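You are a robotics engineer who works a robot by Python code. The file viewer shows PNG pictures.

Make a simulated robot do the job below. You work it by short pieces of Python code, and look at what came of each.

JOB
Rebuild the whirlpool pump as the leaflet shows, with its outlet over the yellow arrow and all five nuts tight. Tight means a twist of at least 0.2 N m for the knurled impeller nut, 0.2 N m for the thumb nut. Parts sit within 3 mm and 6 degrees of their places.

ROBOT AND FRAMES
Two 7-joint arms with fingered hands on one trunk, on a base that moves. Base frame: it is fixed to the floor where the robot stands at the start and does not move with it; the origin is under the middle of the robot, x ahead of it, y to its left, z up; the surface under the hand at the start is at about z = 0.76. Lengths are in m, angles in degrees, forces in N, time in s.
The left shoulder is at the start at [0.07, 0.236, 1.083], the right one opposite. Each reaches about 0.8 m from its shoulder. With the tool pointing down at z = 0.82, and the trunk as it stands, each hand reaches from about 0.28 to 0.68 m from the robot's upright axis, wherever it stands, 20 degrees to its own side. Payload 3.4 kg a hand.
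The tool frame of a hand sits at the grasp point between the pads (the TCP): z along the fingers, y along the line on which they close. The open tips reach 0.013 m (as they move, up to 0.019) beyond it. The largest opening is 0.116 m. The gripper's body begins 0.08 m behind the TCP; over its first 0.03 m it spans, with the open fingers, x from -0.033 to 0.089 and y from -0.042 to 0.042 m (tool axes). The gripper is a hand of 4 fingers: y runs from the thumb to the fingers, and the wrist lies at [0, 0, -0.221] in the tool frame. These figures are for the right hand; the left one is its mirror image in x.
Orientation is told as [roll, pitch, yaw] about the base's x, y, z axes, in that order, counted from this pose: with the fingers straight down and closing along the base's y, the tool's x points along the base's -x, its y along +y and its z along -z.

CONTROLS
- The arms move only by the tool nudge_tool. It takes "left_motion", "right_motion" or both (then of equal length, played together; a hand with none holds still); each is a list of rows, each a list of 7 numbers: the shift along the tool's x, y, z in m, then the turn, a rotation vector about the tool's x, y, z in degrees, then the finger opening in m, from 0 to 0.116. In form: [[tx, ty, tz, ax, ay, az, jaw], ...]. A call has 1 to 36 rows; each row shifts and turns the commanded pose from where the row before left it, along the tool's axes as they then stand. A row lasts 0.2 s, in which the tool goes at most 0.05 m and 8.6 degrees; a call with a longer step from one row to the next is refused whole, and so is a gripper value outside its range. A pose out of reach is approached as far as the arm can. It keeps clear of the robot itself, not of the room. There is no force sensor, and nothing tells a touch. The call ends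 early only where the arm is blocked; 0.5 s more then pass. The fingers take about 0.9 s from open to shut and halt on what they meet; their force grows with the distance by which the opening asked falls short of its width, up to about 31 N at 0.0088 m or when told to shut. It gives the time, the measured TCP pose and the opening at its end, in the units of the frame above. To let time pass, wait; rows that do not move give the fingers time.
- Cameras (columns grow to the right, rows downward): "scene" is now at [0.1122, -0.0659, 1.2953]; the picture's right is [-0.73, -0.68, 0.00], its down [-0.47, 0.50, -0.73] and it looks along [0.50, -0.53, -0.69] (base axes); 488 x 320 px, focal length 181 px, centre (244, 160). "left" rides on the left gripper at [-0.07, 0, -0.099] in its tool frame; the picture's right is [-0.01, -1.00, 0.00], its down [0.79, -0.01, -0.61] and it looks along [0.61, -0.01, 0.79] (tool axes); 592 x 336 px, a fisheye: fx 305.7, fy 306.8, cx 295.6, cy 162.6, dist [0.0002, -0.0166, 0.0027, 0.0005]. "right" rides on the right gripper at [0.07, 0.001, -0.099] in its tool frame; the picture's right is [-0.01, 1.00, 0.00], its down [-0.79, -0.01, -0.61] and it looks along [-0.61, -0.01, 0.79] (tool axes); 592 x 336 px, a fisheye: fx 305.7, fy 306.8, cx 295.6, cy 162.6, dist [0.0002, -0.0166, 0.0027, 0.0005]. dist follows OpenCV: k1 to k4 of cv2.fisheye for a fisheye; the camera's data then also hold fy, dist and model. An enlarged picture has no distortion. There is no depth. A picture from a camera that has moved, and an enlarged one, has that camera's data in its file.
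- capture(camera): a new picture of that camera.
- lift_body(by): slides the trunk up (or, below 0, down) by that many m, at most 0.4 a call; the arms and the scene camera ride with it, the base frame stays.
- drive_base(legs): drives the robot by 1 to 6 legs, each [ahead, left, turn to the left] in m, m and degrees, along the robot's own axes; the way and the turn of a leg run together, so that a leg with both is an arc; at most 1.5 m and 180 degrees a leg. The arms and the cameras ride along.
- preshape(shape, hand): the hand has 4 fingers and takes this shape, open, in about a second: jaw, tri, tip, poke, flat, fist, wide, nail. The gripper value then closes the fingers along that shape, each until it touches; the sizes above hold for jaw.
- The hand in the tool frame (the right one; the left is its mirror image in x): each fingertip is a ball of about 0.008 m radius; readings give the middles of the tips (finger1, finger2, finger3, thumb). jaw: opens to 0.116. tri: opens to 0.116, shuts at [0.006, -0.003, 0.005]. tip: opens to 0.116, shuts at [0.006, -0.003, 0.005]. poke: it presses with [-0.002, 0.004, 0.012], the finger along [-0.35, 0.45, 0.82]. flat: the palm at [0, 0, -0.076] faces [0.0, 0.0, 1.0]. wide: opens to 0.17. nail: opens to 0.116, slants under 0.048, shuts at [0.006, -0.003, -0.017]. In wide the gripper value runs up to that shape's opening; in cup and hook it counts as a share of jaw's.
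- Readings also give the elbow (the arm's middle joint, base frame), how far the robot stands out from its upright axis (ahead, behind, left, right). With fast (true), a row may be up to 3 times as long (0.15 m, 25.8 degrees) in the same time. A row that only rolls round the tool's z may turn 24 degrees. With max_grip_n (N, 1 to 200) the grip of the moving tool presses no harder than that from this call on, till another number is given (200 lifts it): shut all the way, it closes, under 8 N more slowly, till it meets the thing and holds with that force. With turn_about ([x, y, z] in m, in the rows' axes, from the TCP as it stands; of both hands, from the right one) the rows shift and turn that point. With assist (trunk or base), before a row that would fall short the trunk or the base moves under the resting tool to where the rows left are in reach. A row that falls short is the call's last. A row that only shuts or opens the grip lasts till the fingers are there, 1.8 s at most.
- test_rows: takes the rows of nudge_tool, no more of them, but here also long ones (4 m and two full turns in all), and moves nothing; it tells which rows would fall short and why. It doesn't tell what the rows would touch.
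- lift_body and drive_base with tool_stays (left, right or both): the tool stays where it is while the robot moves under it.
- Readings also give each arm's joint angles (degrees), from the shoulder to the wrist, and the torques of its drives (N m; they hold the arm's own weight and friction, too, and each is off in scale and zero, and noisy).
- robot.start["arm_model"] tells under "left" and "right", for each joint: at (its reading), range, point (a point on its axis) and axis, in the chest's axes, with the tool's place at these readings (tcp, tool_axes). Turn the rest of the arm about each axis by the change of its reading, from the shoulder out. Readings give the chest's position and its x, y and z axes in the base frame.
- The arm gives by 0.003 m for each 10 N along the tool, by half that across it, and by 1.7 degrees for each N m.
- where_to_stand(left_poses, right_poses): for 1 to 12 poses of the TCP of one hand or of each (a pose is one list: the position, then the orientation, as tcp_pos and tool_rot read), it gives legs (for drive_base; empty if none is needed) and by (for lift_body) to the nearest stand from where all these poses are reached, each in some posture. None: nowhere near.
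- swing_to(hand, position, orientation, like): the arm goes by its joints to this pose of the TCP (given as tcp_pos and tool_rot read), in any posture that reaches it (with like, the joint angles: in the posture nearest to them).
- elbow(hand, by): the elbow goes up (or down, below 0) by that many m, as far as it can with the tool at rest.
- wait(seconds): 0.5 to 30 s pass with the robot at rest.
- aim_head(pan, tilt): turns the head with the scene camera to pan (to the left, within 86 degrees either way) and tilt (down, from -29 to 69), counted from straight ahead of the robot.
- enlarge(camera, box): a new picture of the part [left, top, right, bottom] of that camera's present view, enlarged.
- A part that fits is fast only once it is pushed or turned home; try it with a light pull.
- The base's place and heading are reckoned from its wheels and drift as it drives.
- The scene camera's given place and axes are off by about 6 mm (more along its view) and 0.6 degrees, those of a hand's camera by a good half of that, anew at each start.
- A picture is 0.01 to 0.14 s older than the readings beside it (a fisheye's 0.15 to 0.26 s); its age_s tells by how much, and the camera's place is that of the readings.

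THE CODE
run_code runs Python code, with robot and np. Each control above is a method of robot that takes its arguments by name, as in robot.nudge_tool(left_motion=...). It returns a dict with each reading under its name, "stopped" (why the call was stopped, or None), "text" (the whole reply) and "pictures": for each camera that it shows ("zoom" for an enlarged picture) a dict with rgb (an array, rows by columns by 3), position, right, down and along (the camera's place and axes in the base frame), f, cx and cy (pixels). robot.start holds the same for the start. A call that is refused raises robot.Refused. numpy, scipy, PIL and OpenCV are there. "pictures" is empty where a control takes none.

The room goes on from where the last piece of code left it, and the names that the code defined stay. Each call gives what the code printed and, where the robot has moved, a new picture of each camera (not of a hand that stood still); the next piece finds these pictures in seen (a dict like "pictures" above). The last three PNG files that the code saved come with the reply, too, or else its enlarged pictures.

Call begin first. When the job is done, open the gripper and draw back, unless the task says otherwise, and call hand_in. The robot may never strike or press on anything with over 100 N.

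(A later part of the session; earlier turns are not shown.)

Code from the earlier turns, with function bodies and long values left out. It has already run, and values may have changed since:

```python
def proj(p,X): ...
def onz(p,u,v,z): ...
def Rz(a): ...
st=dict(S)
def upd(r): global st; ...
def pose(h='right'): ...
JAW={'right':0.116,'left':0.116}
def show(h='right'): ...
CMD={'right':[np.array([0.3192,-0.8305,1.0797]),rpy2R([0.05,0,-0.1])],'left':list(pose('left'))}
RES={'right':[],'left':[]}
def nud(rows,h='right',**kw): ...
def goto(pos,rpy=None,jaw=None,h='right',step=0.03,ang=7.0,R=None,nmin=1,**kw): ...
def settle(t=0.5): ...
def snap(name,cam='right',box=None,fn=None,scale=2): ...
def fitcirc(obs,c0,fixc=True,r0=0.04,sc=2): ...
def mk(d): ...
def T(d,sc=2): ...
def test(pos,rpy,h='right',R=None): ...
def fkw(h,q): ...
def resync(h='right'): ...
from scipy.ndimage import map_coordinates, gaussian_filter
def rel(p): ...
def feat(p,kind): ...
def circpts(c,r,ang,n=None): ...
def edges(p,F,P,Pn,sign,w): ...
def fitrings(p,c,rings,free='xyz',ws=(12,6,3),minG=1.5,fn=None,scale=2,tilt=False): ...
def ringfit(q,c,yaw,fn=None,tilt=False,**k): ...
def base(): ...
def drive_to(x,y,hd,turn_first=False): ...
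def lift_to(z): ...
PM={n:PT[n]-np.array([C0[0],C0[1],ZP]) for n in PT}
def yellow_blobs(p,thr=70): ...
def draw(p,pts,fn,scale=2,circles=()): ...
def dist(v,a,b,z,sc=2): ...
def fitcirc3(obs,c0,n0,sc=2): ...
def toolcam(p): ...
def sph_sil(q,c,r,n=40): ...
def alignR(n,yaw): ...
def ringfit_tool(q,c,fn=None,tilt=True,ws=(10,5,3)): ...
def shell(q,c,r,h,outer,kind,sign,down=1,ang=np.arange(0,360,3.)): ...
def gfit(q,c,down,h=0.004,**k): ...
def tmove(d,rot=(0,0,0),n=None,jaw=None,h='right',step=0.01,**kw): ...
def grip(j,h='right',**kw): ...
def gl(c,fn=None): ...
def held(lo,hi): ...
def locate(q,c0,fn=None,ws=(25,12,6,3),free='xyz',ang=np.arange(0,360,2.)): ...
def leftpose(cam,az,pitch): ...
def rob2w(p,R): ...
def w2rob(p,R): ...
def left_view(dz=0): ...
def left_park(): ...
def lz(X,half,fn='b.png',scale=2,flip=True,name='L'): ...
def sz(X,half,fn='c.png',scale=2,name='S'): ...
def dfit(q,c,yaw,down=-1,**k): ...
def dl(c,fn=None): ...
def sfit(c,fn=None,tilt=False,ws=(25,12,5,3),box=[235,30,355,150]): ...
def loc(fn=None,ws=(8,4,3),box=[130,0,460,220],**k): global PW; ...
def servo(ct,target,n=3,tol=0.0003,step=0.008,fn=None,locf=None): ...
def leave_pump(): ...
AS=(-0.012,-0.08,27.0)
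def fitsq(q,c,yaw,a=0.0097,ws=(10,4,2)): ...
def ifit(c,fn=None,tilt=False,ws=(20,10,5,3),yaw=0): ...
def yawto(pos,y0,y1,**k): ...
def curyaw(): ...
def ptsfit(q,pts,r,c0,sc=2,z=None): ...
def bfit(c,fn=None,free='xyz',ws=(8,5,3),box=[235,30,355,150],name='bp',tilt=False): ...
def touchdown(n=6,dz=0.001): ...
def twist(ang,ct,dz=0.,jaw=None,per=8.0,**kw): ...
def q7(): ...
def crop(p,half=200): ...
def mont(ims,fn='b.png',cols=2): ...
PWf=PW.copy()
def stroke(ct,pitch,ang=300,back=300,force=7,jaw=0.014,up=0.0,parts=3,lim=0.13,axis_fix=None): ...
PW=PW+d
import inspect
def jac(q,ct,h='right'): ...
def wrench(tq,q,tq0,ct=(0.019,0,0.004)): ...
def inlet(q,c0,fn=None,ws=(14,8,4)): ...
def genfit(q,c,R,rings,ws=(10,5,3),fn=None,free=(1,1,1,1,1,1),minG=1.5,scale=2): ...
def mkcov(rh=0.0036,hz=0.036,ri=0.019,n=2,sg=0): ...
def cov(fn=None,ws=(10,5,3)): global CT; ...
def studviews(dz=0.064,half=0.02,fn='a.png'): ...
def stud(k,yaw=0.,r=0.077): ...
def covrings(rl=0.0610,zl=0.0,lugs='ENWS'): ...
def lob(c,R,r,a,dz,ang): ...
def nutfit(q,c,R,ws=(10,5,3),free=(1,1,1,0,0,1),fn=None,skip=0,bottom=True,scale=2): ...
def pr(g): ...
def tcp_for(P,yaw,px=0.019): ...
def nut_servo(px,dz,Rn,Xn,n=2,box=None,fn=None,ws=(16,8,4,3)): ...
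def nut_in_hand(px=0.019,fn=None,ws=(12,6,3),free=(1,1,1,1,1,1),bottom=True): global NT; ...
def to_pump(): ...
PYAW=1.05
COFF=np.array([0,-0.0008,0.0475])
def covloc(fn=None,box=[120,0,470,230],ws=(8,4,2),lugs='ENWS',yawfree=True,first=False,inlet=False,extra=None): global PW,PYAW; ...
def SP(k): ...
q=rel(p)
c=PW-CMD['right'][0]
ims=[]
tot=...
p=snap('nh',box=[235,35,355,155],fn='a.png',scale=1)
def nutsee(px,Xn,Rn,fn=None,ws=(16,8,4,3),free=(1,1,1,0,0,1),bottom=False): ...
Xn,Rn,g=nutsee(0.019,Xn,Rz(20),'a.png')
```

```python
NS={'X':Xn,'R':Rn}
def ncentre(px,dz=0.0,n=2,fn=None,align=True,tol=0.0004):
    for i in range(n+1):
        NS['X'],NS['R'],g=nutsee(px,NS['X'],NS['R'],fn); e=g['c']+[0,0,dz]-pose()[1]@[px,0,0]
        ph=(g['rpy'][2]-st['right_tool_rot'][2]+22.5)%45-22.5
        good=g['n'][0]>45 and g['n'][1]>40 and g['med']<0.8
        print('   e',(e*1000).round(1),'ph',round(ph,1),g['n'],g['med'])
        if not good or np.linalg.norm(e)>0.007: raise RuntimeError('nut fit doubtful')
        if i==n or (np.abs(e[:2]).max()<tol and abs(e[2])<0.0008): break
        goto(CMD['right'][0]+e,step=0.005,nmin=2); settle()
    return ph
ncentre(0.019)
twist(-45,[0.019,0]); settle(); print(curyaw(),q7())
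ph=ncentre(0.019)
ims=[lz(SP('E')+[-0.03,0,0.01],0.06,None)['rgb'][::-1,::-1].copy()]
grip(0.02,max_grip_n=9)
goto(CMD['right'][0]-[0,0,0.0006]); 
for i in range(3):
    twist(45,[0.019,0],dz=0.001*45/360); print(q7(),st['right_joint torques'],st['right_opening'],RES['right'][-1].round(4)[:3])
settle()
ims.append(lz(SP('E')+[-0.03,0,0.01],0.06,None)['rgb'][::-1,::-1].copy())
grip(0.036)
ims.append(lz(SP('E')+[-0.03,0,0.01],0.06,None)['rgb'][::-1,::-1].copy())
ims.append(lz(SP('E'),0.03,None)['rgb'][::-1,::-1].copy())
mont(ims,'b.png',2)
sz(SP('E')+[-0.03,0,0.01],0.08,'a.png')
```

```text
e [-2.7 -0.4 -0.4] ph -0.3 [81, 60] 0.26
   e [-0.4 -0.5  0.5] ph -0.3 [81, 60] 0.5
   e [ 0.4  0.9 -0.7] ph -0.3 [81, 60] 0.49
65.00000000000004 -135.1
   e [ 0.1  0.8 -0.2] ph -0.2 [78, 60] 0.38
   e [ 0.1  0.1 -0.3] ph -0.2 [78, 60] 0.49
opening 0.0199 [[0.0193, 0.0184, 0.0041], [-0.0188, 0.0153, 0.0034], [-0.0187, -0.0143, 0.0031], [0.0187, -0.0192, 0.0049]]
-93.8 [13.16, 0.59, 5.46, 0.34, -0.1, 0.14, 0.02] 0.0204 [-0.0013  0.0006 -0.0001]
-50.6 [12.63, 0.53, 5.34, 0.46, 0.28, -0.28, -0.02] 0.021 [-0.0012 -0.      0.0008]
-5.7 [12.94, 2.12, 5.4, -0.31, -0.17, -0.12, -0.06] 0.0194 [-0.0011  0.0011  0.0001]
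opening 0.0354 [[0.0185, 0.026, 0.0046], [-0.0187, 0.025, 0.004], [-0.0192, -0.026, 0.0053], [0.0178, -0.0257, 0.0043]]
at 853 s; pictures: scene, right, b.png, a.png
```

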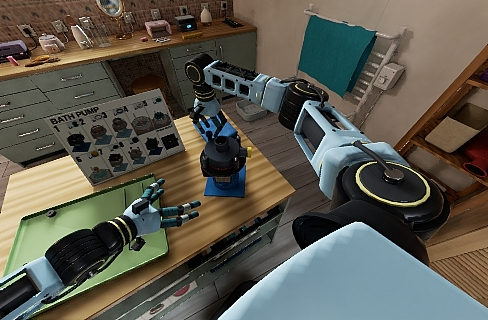

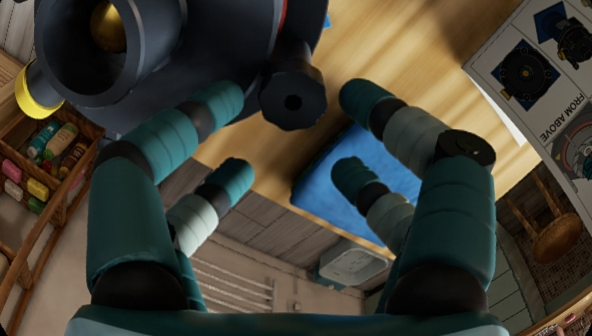

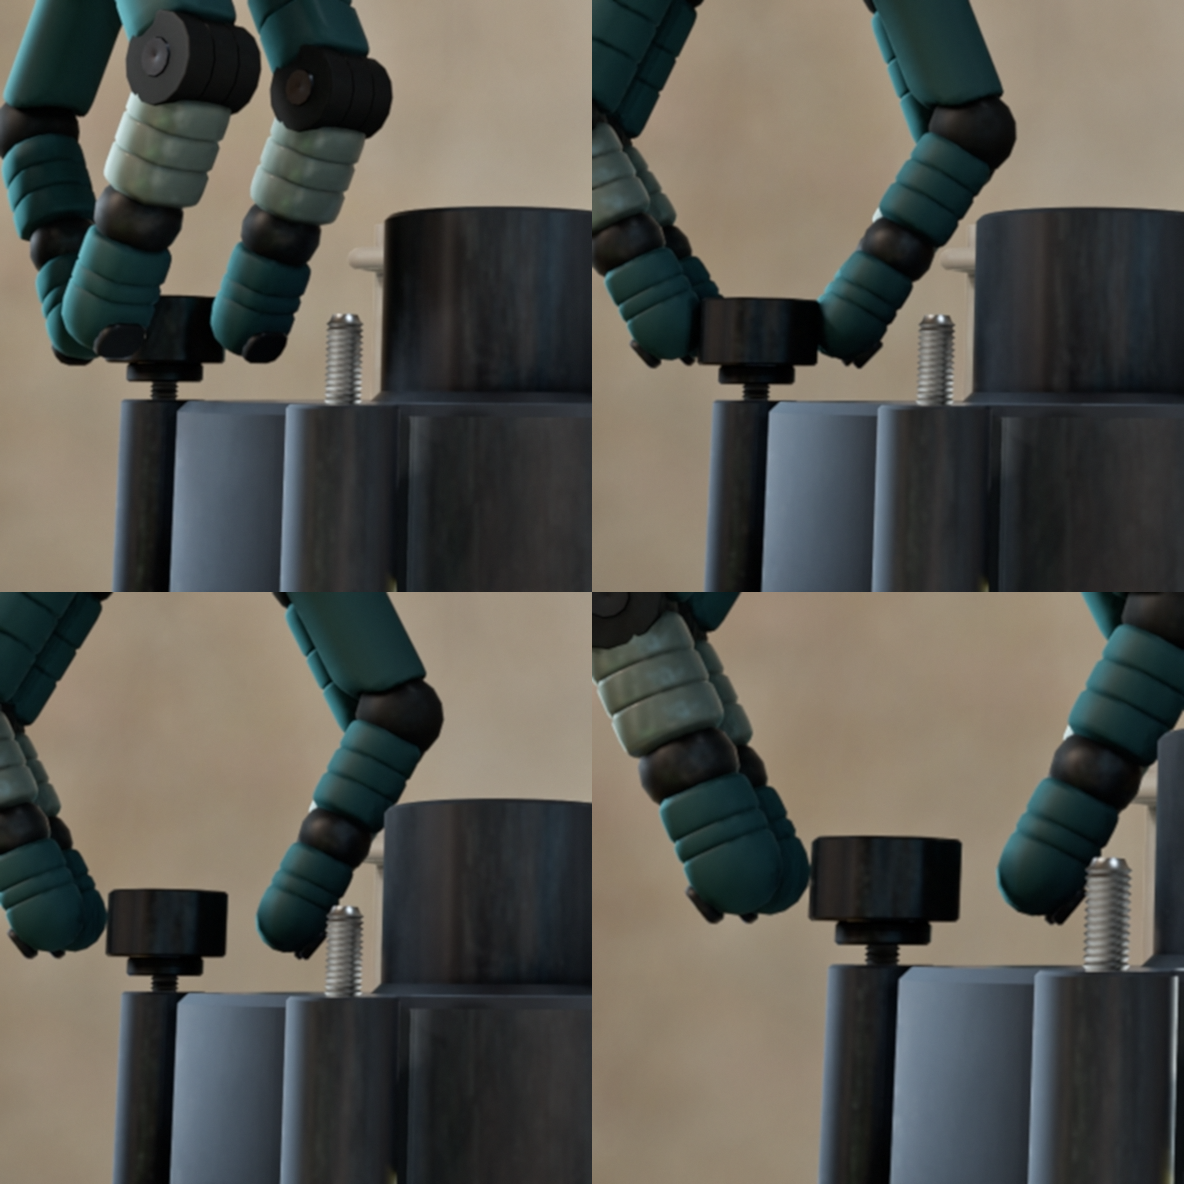

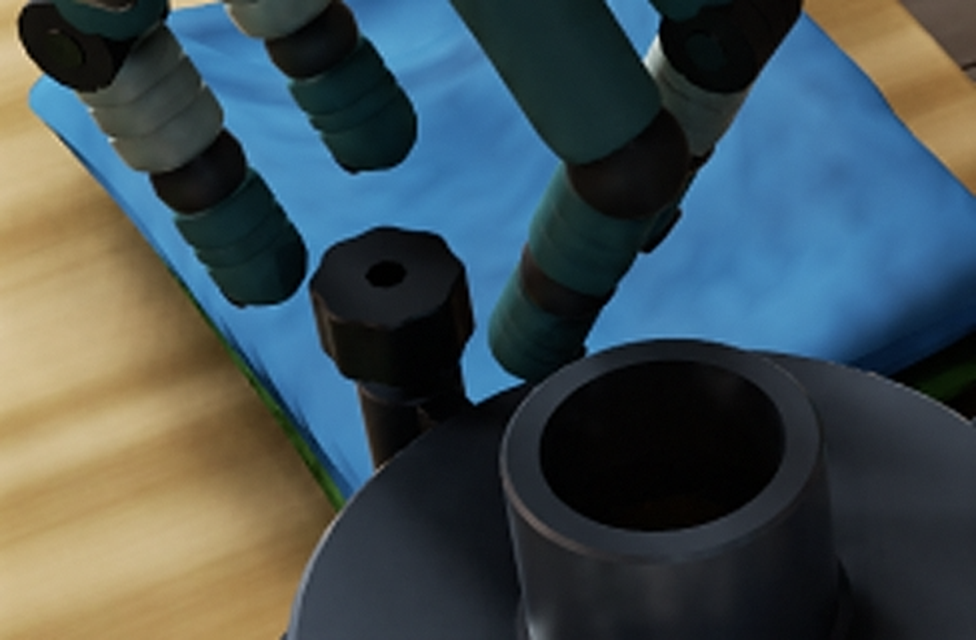

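```python
def yaw_un(ref): return ref+(curyaw()-ref+180)%360-180
def nstroke(px,y0,ang=135,force=9,lim=0.12,parts=3,press=0.0005,quiet=True):
    if JAW['right']<0.03: upd(robot.nudge_tool(right_motion=[[0,0,0,0,0,0,0.035]])); JAW['right']=0.035; settle()
    back=y0-yaw_un(y0-60)
    if abs(back)>0.5: twist(-back,[px,0]); settle()
    ph=ncentre(px,n=1,tol=0.0006)
    if abs(ph)>4: twist(-ph,[px,0])
    nud([[0,0,0,0,0,0,0.02]],max_grip_n=force); settle()
    goto(CMD['right'][0]-[0,0,press]); done=0; log=[]; stop=False
    for i in range(parts):
        r=twist(ang/parts,[px,0],dz=0.001*ang/parts/360); done+=ang/parts; tq=st['right_joint torques']; log.append(tq[4:])
        if abs(tq[6])>lim or r.get('bad') or np.hypot(tq[4],tq[5])>1.2: stop=True; break
    NS['R']=Rz(-done)@NS['R']; NS['X']=NS['X']-[0,0,0.001*done/360]
    print('stroke',done,log,'STOP' if stop else ''); return stop
def gapview(k,half=0.03): return lz(SP(k),half,None)['rgb'][::-1,::-1][96:496,96:496].copy()
NS['R']=Rz(-135)@NS['R']
ims=[]
for i in range(8):
    s=nstroke(0.019,65); settle(); ims.append(gapview('E'))
    if s: break
mont([i[100:300] for i in ims],'b.png',3)
```

```text
e [1.  0.4 0.6] ph 9.4 [79, 60] 0.46
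   e [0.4 0.4 0.3] ph 9.4 [79, 60] 0.29
stroke 135.0 [[-0.07, 0.23, 0.04], [-0.32, -0.05, 0.0], [0.01, -0.05, 0.02]] 
   e [ 0.8  0.2 -0.1] ph 21.3 [77, 60] 0.52
   e [ 0.2  0.2 -0.3] ph 21.2 [76, 60] 0.51
stroke 135.0 [[-0.02, -0.15, -0.05], [-0.07, -0.01, -0.02], [-0.22, 0.01, 0.04]] 
   e [0.5 0.2 0.3] ph -14.5 [81, 60] 0.5
stroke 135.0 [[-0.16, 0.3, -0.02], [-0.35, -0.02, -0.04], [-0.47, -0.34, 0.0]] 
   e [2.1 0.7 0.2] ph -3.2 [81, 60] 0.49
   e [-0.3 -0.2 -0. ] ph -3.2 [79, 60] 0.48
DEVIATION [-0.0035 -0.002   0.0034 -0.0907  0.0422  0.1   ] ["right joints allow a turn about the tool's z of: [220.0, -120.0]"]
stroke 90.0 [[0.07, -0.06, 0.02], [0.24, -0.39, 0.03]] STOP
at 915 s; pictures: scene, right, b.png
```

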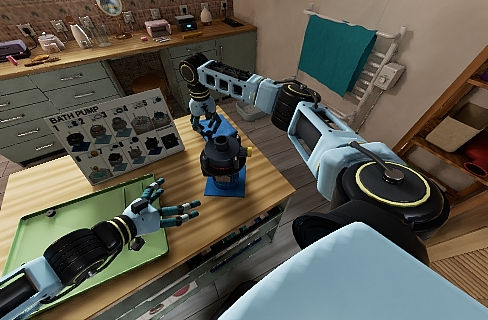

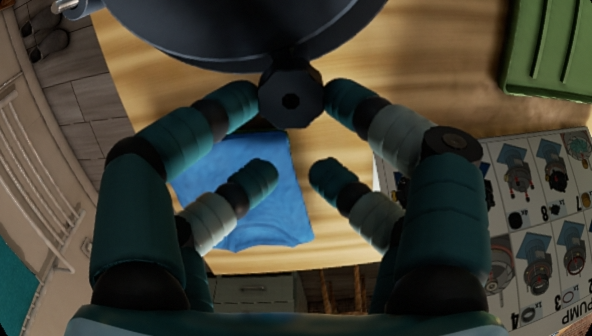

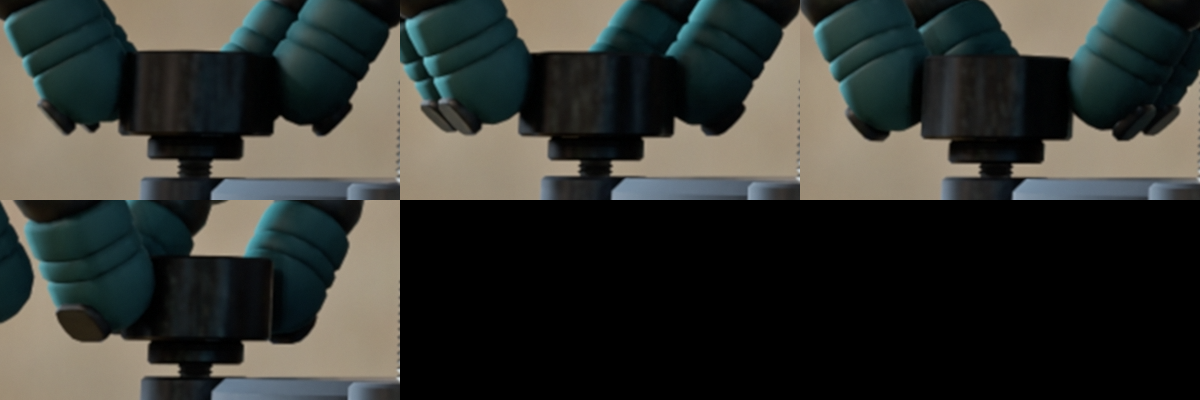

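```python
def rebase():
    global PW
    d=pose()[0]-CMD['right'][0]; CMD['right'][0]=CMD['right'][0]+d; PW=PW+d; NS['X']=NS['X']+d
def nopen():
    if JAW['right']<0.03: upd(robot.nudge_tool(right_motion=[[0,0,0,0,0,0,0.035]])); JAW['right']=0.035; settle()
    rebase()
def nstroke(px,y0,ang=135,force=9,lim=0.12,parts=3,press=0.0004):
    nopen()
    back=y0-yaw_un(y0-60)
    if abs(back)>0.5: twist(-back,[px,0]); settle()
    ph=ncentre(px,n=1,tol=0.0006)
    nud([[0,0,0,0,0,0,0.02]],max_grip_n=force); settle(0.8)
    goto(CMD['right'][0]-[0,0,press]); done=0; log=[]; stop=False
    for i in range(parts):
        r=twist(ang/parts,[px,0],dz=0.001*ang/parts/360); done+=ang/parts; tq=st['right_joint torques']; log.append(tq[4:])
        if abs(tq[6])>lim or r.get('stopped') or np.hypot(tq[4],tq[5])>1.2: stop=True; break
    NS['R']=Rz(-done+8)@NS['R']; NS['X']=NS['X']-[0,0,0.001*done/360]
    print('stroke',done,log,'STOP' if stop else ''); return stop
def gapview(k,half=0.03): return lz(PWf+stud(k,1.1)+[0.002,-0.001,0.058],half,None)['rgb'][::-1,::-1][170:400,96:496].copy()
ims=[]
for i in range(6):
    s=nstroke(0.019,61); settle(); ims.append(gapview('E'))
    if s: break
mont(ims,'b.png',3)
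```

```text
e [-0.1  0.2 -0.3] ph 5.5 [81, 59] 0.46
stroke 135.0 [[0.08, -0.08, 0.04], [0.07, -0.2, 0.03], [0.32, -0.2, -0.05]] 
   e [ 1.2  0.5 -0.2] ph 9.5 [78, 60] 0.48
   e [-0.7 -0.1 -0.4] ph 9.6 [81, 59] 0.29
stroke 135.0 [[-0.09, -0.21, -0.02], [0.05, -0.07, -0.02], [0.06, 0.0, -0.02]] 
   e [ 0.7  1.2 -0.1] ph 14.5 [79, 60] 0.5
   e [-0.1 -0.3 -0.1] ph 14.8 [81, 60] 0.51
stroke 135.0 [[0.26, -0.37, 0.02], [0.58, -0.15, 0.05], [0.05, 0.24, 0.02]] 
   e [0.6 0.2 0.2] ph -13.6 [79, 58] 0.46
stroke 135.0 [[-0.06, -0.3, -0.03], [0.01, -0.06, 0.0], [-0.07, -0.47, -0.07]] 
   e [1.3 0.8 0.5] ph -8.3 [81, 59] 0.38
   e [ 0.5 -0.6  0.3] ph -8.3 [81, 59] 0.47
stroke 135.0 [[-0.24, -0.06, 0.0], [0.27, -0.27, 0.01], [0.13, -0.19, -0.05]] 
   e [1.1 0.5 0.4] ph -5.0 [81, 60] 0.29
   e [-0.3 -0.2 -0.7] ph -4.8 [80, 60] 0.46
stroke 135.0 [[0.18, -0.24, -0.02], [0.24, -0.38, -0.04], [0.32, -0.02, -0.05]]
at 1009 s; pictures: scene, right, b.png
```

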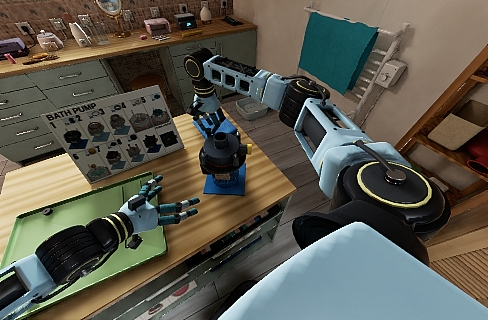

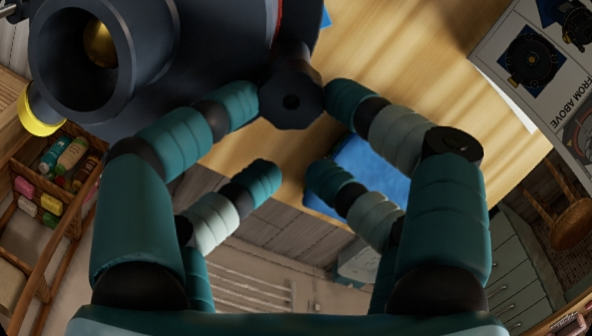

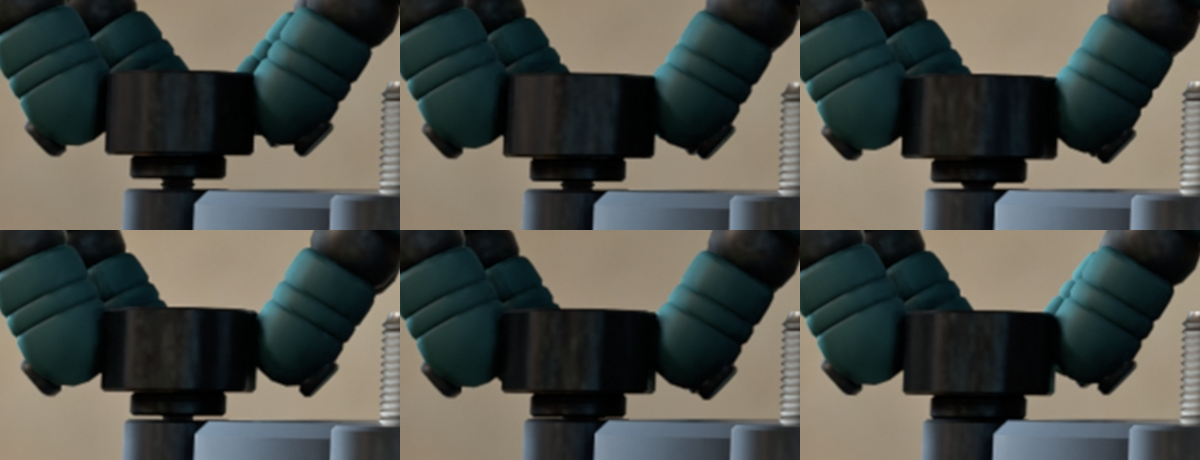

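```python
s=nstroke(0.019,50,ang=120,parts=8,force=12,lim=0.085); settle()
print(st['right_joint torques'], st['chest position'])
im=gapview('E'); nopen(); ph=ncentre(0.019,n=0)
mont([im,gapview('E')],'b.png',2)
```

```text
e [ 0.6 -0.9 -0.9] ph 11.6 [81, 58] 0.48
   e [ 0.6 -0.1  0. ] ph 11.5 [81, 59] 0.48
stroke 120.0 [[-0.06, 0.29, -0.01], [-0.05, -0.24, -0.01], [-0.31, 0.11, 0.04], [-0.28, 0.31, 0.04], [-0.26, -0.09, 0.04], [-0.09, -0.12, 0.05], [0.01, -0.21, 0.05], [-0.45, -0.19, 0.0]] 
[12.99, 1.95, 5.3, -0.99, -0.34, -0.32, -0.03] [-0.1354, -0.4633, 1.2057]
   e [ 1.3 -0.6 -0.8] ph 8.0 [81, 50] 0.46
at 1029 s; pictures: scene, right, b.png
```

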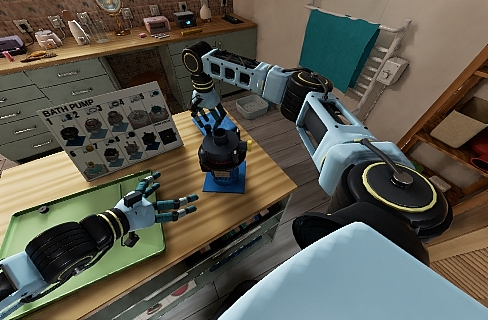

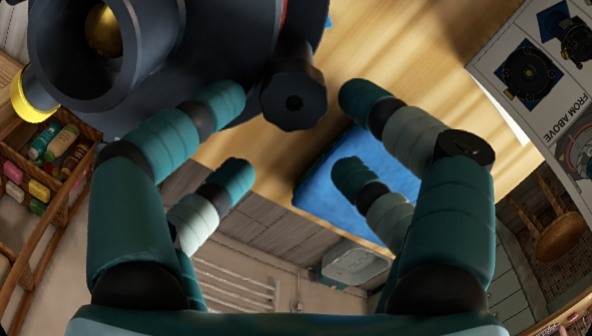

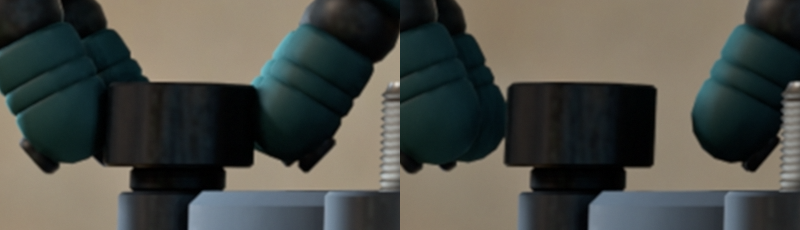

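```python
def tighten(px,y0,target,force=31,step=8,n=14,align=True,jaw=0.008,ymin=None):
    nopen(); back=y0-yaw_un(y0-40)
    if abs(back)>0.5: twist(-back,[px,0]); settle()
    ph=ncentre(px,dz=-0.0005,n=1,tol=0.0005)
    if align and abs(ph)>3: twist(-ph,[px,0]); settle(); ph=ncentre(px,dz=-0.0005,n=1,tol=0.0005)
    a0=nutsee(px,NS['X'],NS['R'])[2]['rpy'][2]
    tq0=np.array(st['right_joint torques']); tq0[4:]=0
    nud([[0,0,0,0,0,0,jaw]],max_grip_n=force); settle(1.2); best=0; hist=[]
    for i in range(n):
        r=twist(step,[px,0],dz=0.001*step/360,per=4); settle(); tq=st['right_joint torques']
        w=wrench(tq,st['right_joint angles'],tq0,(px,0,0.004)); hist.append(w[5])
        q=rel(snap('nn',box=[235,35,355,155] if px>0 else [235,115,355,235]))
        g=nutfit(q,NS['X']-CMD['right'][0],Rz(-step*0.6)@NS['R'],ws=(12,6,3),bottom=False,skip=15); NS['R']=g['R']
        print(' ',i,'J7',tq[6],'M',round(w[5],2),'F',w[:3].round(1),'nut turned',round((a0-g['rpy'][2]+180)%360-180,1),'in tool',(pose()[1].T@g['c']*1000).round(1),g['med'])
        if (len(hist)>1 and min(hist[-2:])>target) or w[5]>target+0.08 or np.hypot(*w[:2])>7 or r.get('stopped'): break
    nopen(); return hist
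h=tighten(0.019,45,0.08,force=18,step=10,n=10)
mont([gapview('E')],'b.png',1)
```

```text
e [ 1.5  1.2 -0. ] ph -16.9 [81, 56] 0.46
   e [-0.3 -0.8 -0.1] ph -16.8 [81, 51] 0.44
   e [-0.7 -0.1 -0.4] ph -0.2 [81, 55] 0.47
   e [ 0.  -0.7  0.4] ph -0.3 [81, 56] 0.42
  0 J7 0.08 M 0.04 F [1.8 1.6 0.2] nut turned 6.7 in tool [19.6 -0.3 -1.5] 0.4
  1 J7 0.04 M 0.01 F [1.6 1.3 0.5] nut turned 14.2 in tool [19.2 -0.2 -1.5] 0.45
  2 J7 0.08 M 0.05 F [ 1.1  1.6 -0.2] nut turned 24.4 in tool [19.3 -0.4 -1.5] 0.53
  3 J7 0.04 M 0.03 F [0.5 0.4 0.4] nut turned 33.4 in tool [19.1 -0.4 -1.6] 0.66
  4 J7 0.05 M 0.04 F [ 1.2  0.4 -0. ] nut turned 43.1 in tool [19.2 -0.4 -1.7] 0.71
  5 J7 0.03 M 0.04 F [ 0.4 -0.6 -0.1] nut turned 53.3 in tool [19.5 -0.3 -1.9] 0.49
  6 J7 0.09 M 0.1 F [-0.1 -0.4 -0. ] nut turned 62.6 in tool [19.5 -0.4 -2. ] 0.81
  7 J7 0.02 M 0.04 F [ 1.5 -0.9  0.9] nut turned 71.2 in tool [18.3 -0.6 -0.1] 0.56
  8 J7 0.13 M 0.11 F [1.  0.9 0. ] nut turned 79.0 in tool [18.2 -0.8 -0.2] 0.68
  9 J7 0.09 M 0.1 F [ 0.3 -0.5  0.3] nut turned 89.2 in tool [18.4 -0.8 -0.1] 0.58
at 1061 s; pictures: scene, b.png
```

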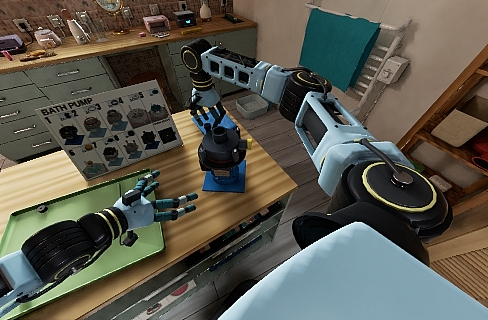

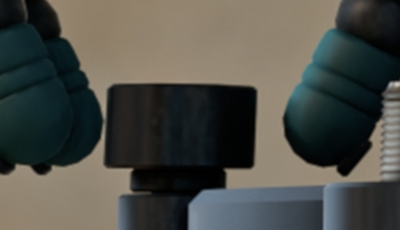

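```python
im0=lz(PWf+[0,0,0.035],0.1,None)['rgb'][::-1,::-1].copy()
print(curyaw())
twist(yaw_un(-50)+72,[0.019,0]); settle()
ph=ncentre(0.019,dz=-0.0005,n=1)
nud([[0,0,0,0,0,0,0.012]],max_grip_n=18); settle(1.2)
ims=[]
for i in range(3):
    twist(-45,[0.019,0],dz=-0.001*45/360); settle(); print(st['right_joint torques'][4:]); ims.append(gapview('E'))
NS['R']=Rz(130)@NS['R']; nopen()
mont(ims,'b.png',3)
mont([im0,lz(PWf+[0,0,0.035],0.1,None)['rgb'][::-1,::-1].copy()],'a.png',2)
```

```text
-71.78000000000026
   e [-0.7 -1.6 -0.9] ph 10.5 [81, 51] 0.48
   e [-0.3  0.2  0. ] ph 10.5 [81, 44] 0.39
[0.49, -0.93, -0.11]
[0.4, -1.33, -0.06]
[-0.43, -1.06, -0.03]
at 1074 s; pictures: scene, right, b.png, a.png
```

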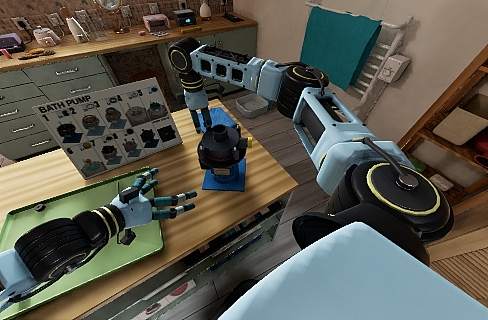

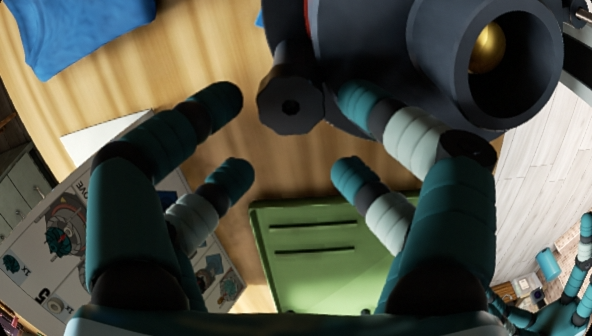

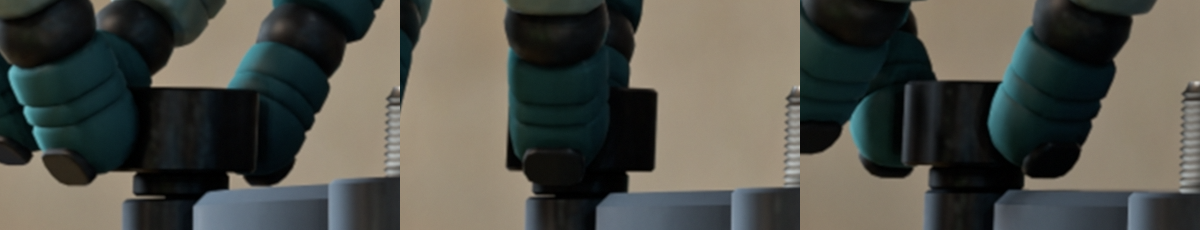

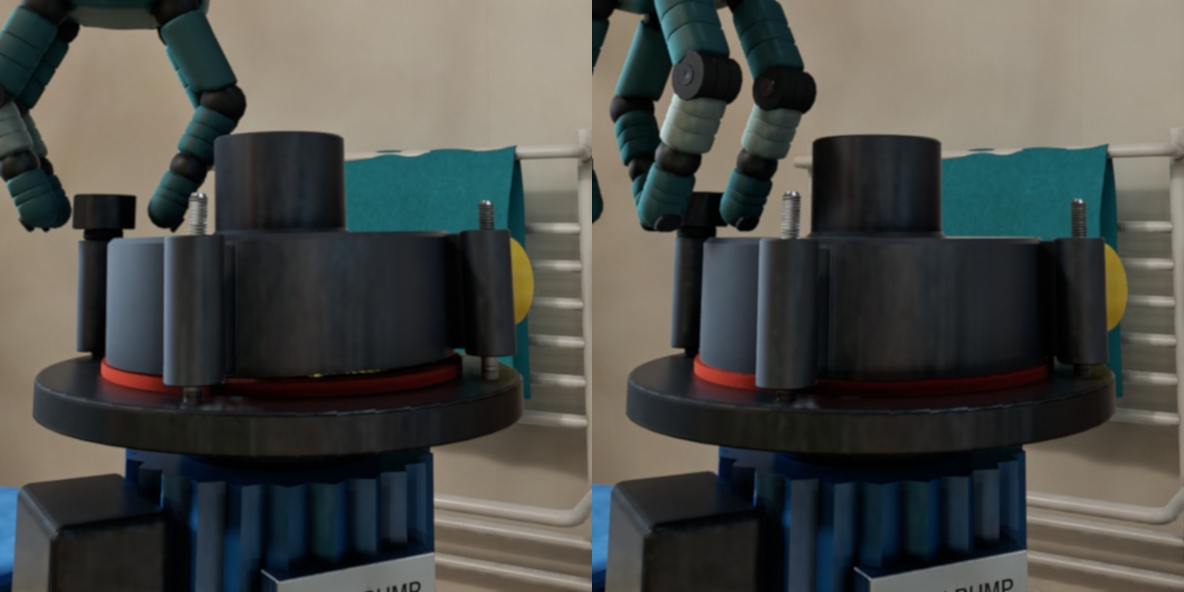

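```python
goto(CMD['right'][0]+[0,0,0.07],step=0.012); settle()
def sideall(fn='b.png'):
    ims=[lz(PWf+PM[k]*[1,1,0]+[0,0,0.035],0.04,None,name='L'+k)['rgb'][::-1,::-1].copy() for k in 'ENW']
    mont(ims+[lz(PWf+[0,0,0.035],0.1,None)['rgb'][::-1,::-1].copy()],fn,2)
sideall()
print(st['chest position']); show('left')
goto([0.35,-0.80,1.08],-35); left_park(); lift_to(1.24); show('right')
```

```text
[-0.1359, -0.4634, 1.1931]
t 1076.2 left [0.2753, -0.5889, 0.987] [0.0, 61.8, 100.4] open 0.1159 q [83.9, 37.0, -102.8, 117.4, -121.4, 17.0, 111.3] tq [11.55, -0.29, 6.24, 1.67, -0.05, -0.7, -0.01] elb [0.1851, -0.102, 1.1635]
t 1082.7 right [0.3485, -0.8001, 1.1174] [0.1, -0.1, -35.0] open 0.0369 q [94.1, 55.5, -77.7, 89.0, 91.9, -105.6, -24.5] tq [11.6, -1.31, 6.33, -0.94, 0.07, -0.07, 0.03] elb [0.0819, -0.9189, 1.2563]
at 1083 s; pictures: scene, right, left, b.png
```

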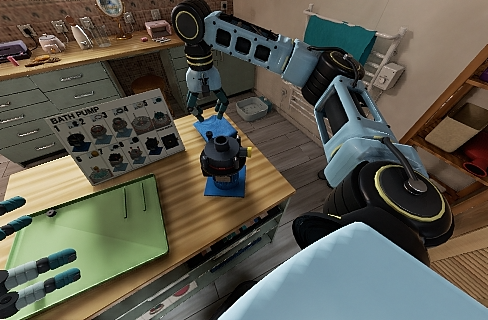

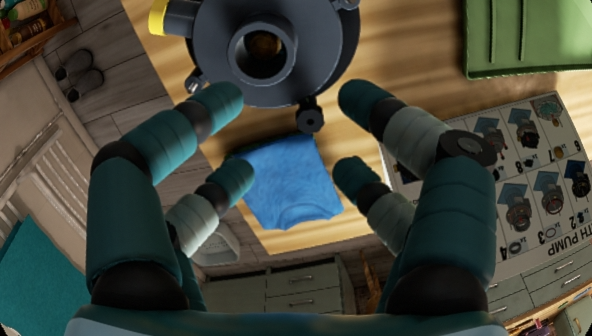

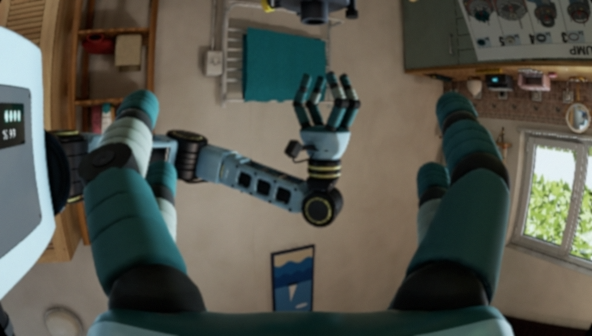

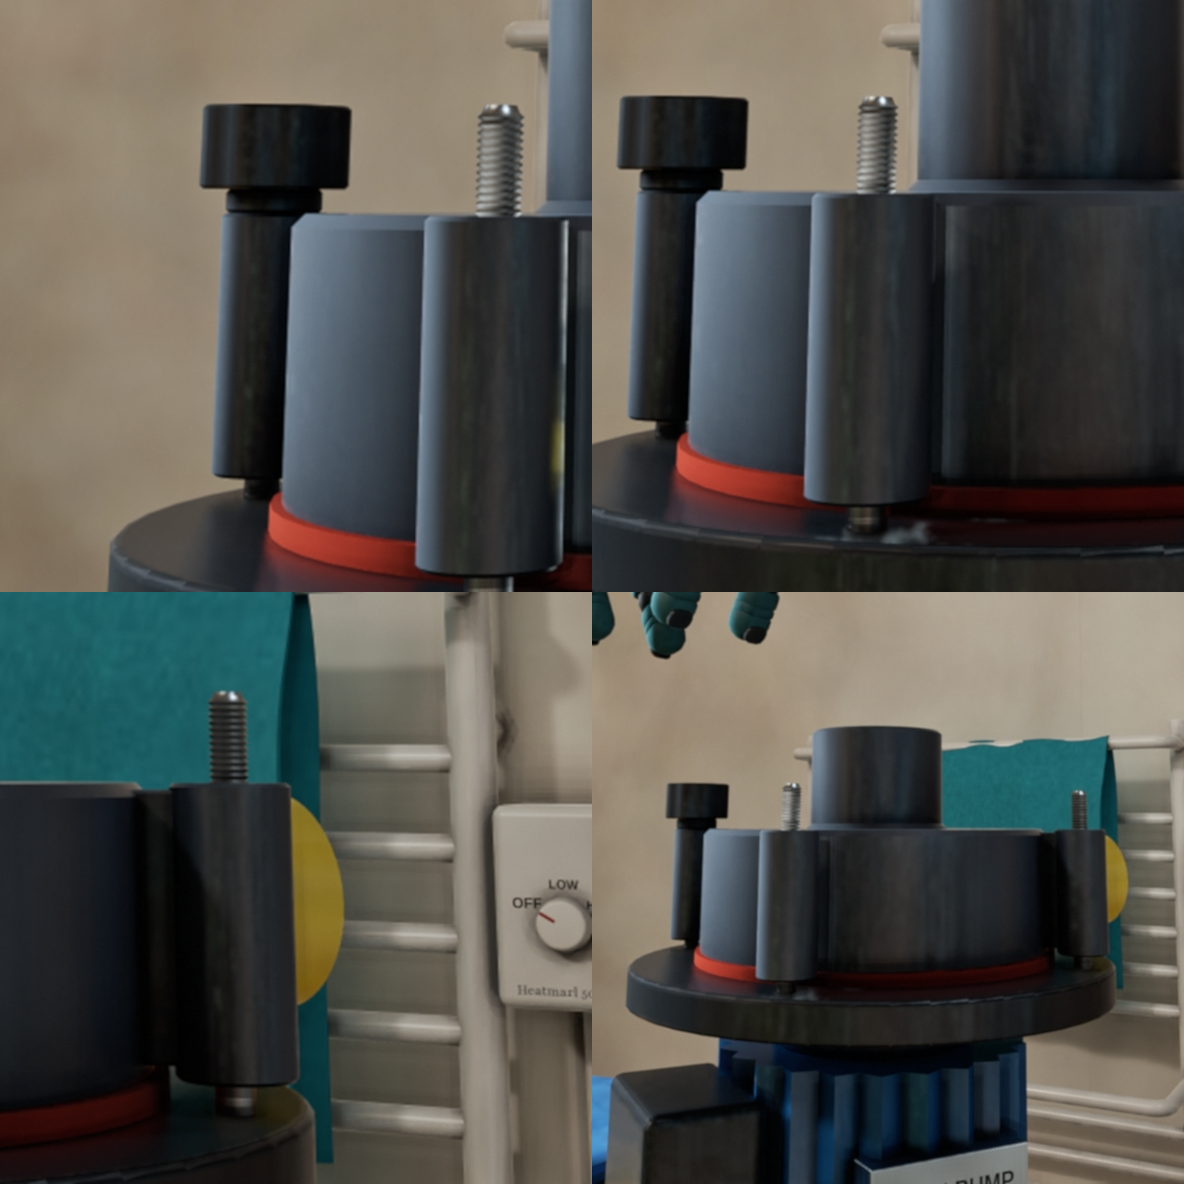

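```python
from scipy import ndimage as ndi
def findnut(X0,fn=None):
    q=rel(snap('fn',box=[195,10,395,210])); c0=np.array([X0[0],X0[1],0.7835])-CMD['right'][0]; uv=proj(q,c0)[0]
    a=q['rgb'].astype(float); m=(a[...,1]-(a[...,0]+a[...,2])/2<6)&(a.mean(2)<110); m=ndi.binary_opening(m,iterations=4); lab,n=ndi.label(m); best=None
    for i in range(1,n+1):
        ys,xs=np.nonzero(lab==i)
        if len(xs)<2500: continue
        d=np.hypot(xs.mean()-uv[0],ys.mean()-uv[1])
        if best is None or d<best[0]: best=(d,i)
    mm=ndi.binary_erosion(ndi.binary_fill_holes(lab==best[1]),iterations=14); G=gaussian_filter(a.mean(2),5); G[~mm]=999
    v,u=np.unravel_index(G.argmin(),G.shape); hm=mm&(gaussian_filter(a.mean(2),1.5)<G.min()*0.5+0.5*np.median(a.mean(2)[mm])); l2,_=ndi.label(hm); ys,xs=np.nonzero(l2==l2[v,u])
    c=onz(q,xs.mean()+0.5,ys.mean()+0.5,c0[2]); gs=[nutfit(q,c,Rz(curyaw()+ph),ws=(8,4,3)) for ph in (-15,0,15)]
    g=min(gs,key=lambda g:g['med']*200/sum(g['n'])); g=nutfit(q,g['c'],g['R'],ws=(4,3),fn=fn); pr(g)
    X=g['c']+CMD['right'][0]; print('nut at',X.round(4)); return X,g['rpy'][2]
drive_to(*AS); show('right')
NC=np.array([0.7127,-0.2572,0.784])
goto([0.64,-0.23,1.08],-20,jaw=0.05); lift_to(1.08); show('right')
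goto(tcp_for(NC,-20,-0.019)*[1,1,0]+[0,0,0.84],-20,step=0.02); settle(); show('right')
X,ph=findnut(NC,'a.png')
```

```text
base [-0.0178 -0.0831 26.8   ]
t 1087.3 right [0.5727, -0.1249, 1.1186] [0.0, -0.1, -4.4] open 0.0369 q [94.0, 55.5, -77.7, 89.0, 91.9, -105.6, -24.5] tq [11.14, -0.78, 6.07, -0.88, 0.01, 0.0, -0.06] elb [0.4057, -0.3675, 1.2582]
t 1091.5 right [0.6408, -0.2308, 0.9205] [0.1, 0.0, -19.8] open 0.0503 q [90.5, 62.9, -79.3, 75.5, 87.4, -100.6, -30.6] tq [10.22, 0.2, 5.98, -0.61, -0.05, 0.08, -0.01] elb [0.3898, -0.4004, 1.0889]
t 1093.4 right [0.6943, -0.2508, 0.84] [0.0, -0.1, -20.3] open 0.0503 q [82.9, 53.8, -80.5, 53.5, 84.4, -90.3, -43.3] tq [12.12, 1.36, 5.16, -0.32, -0.02, 0.04, 0.01] elb [0.4091, -0.3607, 1.0654]
{'c': array([ 0.0211, -0.0024, -0.06  ]), 'rpy': array([  0.  ,   0.  , -36.82]), 'n': [22, 60, 34], 'med': 0.28}
nut at [ 0.7159 -0.2531  0.78  ]
at 1093 s; pictures: scene, right, left, a.png
```

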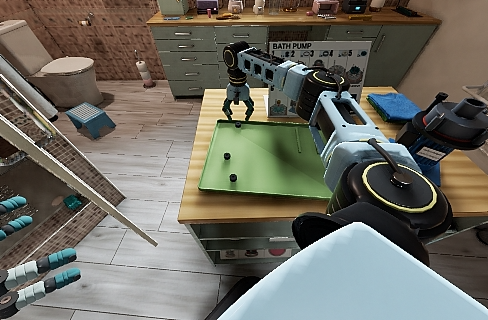

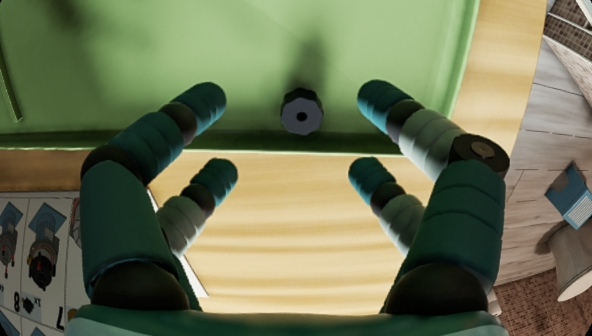

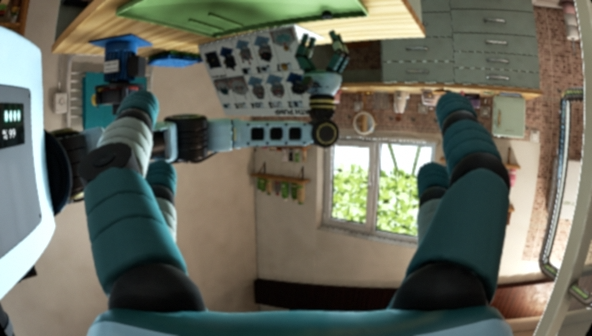

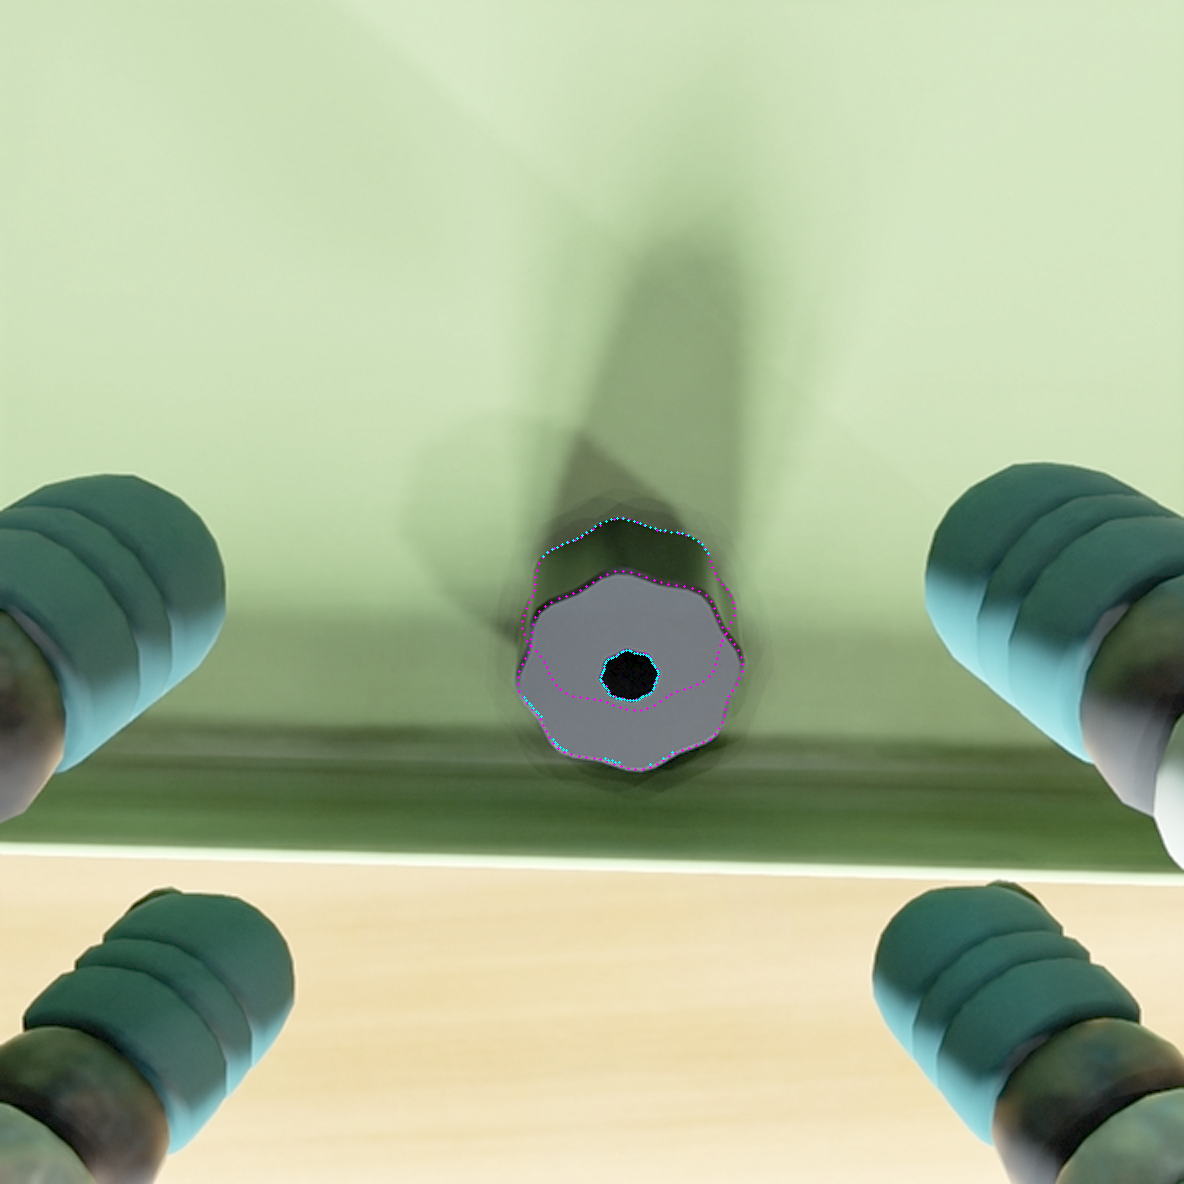

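```python
src=inspect.getsource(nutfit).replace("if r>0.01 and not bottom: g=np.abs(g)","if r>0.01 and dz>-0.005: g=np.abs(g)")
exec(src)
yaw=-36.8; Xn=np.array([X[0],X[1],0.783])-[0.002,-0.0007,0]
goto(tcp_for(Xn,yaw,-0.019)+[0,0,0.022],yaw,jaw=0.036,step=0.012); settle(); show('right')
q=rel(snap('nn',box=[225,85,365,225])); g=nutfit(q,Xn-CMD['right'][0],Rz(yaw),ws=(20,10,5,3),fn='a.png'); pr(g); Xn=g['c']+CMD['right'][0]; print(Xn,g['c']-pose()[1]@[-0.019,0,0])
```

```text
t 1095.3 right [0.6985, -0.241, 0.8046] [-0.2, 0.0, -36.9] open 0.0342 q [79.0, 50.6, -80.0, 49.6, 83.6, -86.6, -27.4] tq [12.11, 1.85, 4.86, -0.26, 0.05, 0.01, -0.06] elb [0.4096, -0.3463, 1.0473]
{'c': array([ 0.0164, -0.0125, -0.0223]), 'rpy': array([  0.  ,   0.  , -36.24]), 'n': [76, 60, 23], 'med': 0.25}
[ 0.7152 -0.2535  0.7827] [ 0.0012 -0.0011 -0.0223]
at 1095 s; pictures: scene, right, a.png
```

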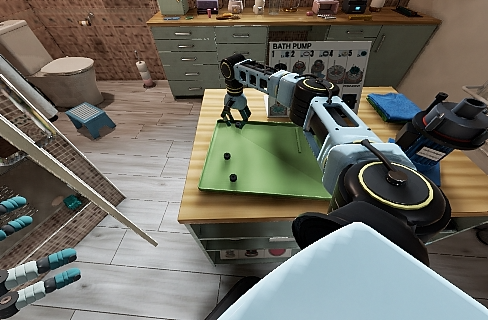

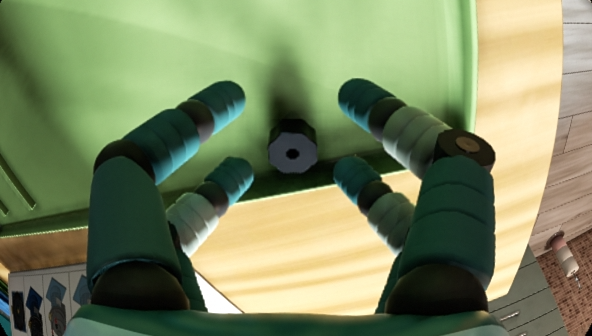

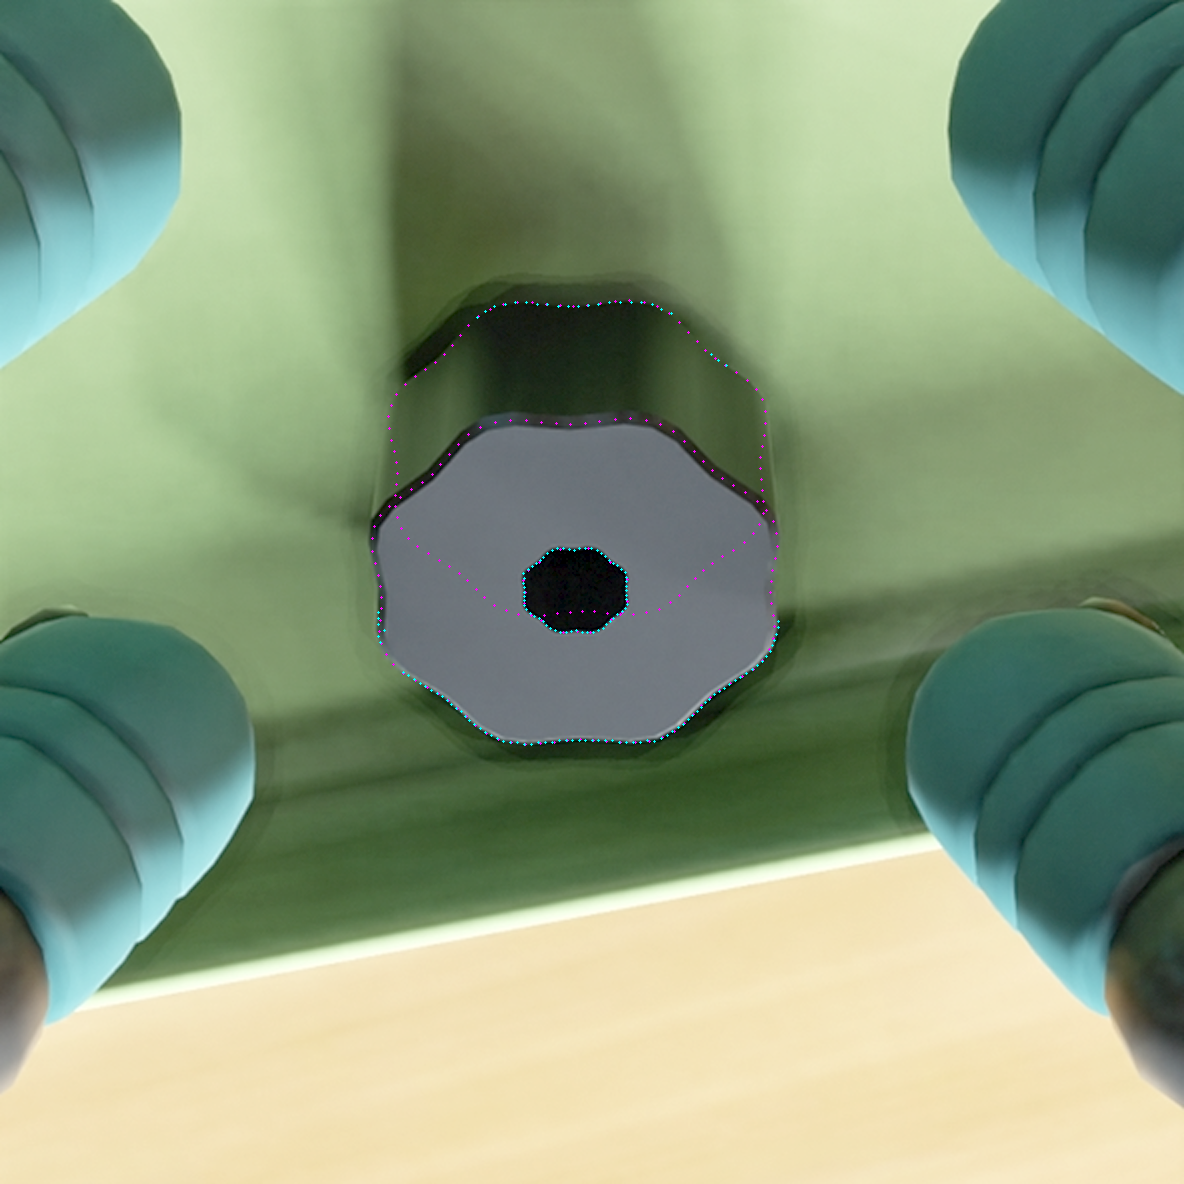

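```python
goto(tcp_for(Xn,-36.3,-0.019)+[0,0,0.001],-36.3,step=0.007); settle()
Xn,Rn=nut_servo(-0.019,-0.001,Rz(-36.3),Xn,n=3)
grip(0.02,max_grip_n=6); settle(1.0); show('right')
goto(CMD['right'][0]+[0,0,0.035],step=0.007); settle(); print(st['right_fingertips'])
NT=(np.array([-0.019,0,-0.001]),np.diag([-1.,1,-1]))
g=nut_in_hand(-0.019,fn='a.png',ws=(20,10,5,3),bottom=False,free=(1,1,1,0,0,1))
```

```text
e [ 0.57  0.63 -2.17] rel yaw 0.4 [79, 60, 19] 0.27 [12.39, 2.22, 4.54]
 e [-0.67  0.54 -0.29] rel yaw 0.2 [75, 60, 20] 0.26 [12.34, 1.7, 4.68]
 e [ 0.04 -0.27 -0.43] rel yaw 0.2 [77, 60, 20] 0.24 [12.48, 1.9, 4.44]
opening 0.0201 [[0.0185, 0.018, 0.0048], [-0.0192, 0.0193, 0.0049], [-0.0184, -0.0193, 0.0048], [0.0177, -0.0176, 0.0055]]
t 1102.1 right [0.6991, -0.2412, 0.781] [-0.3, 0.1, -36.3] open 0.0203 q [76.5, 49.0, -79.8, 46.8, 83.5, -84.1, -29.2] tq [12.59, 1.67, 4.69, -0.46, 0.0, 0.05, -0.03] elb [0.4117, -0.3385, 1.0377]
[[0.0185, 0.018, 0.0048], [-0.0192, 0.0193, 0.0049], [-0.0188, -0.0182, 0.0045], [0.0177, -0.0176, 0.0055]]
nut in tool [-0.0199  0.0002  0.0009] axis [-0. -0.] turn 0.6 [71, 60] 0.36
at 1104 s; pictures: scene, right, a.png
```

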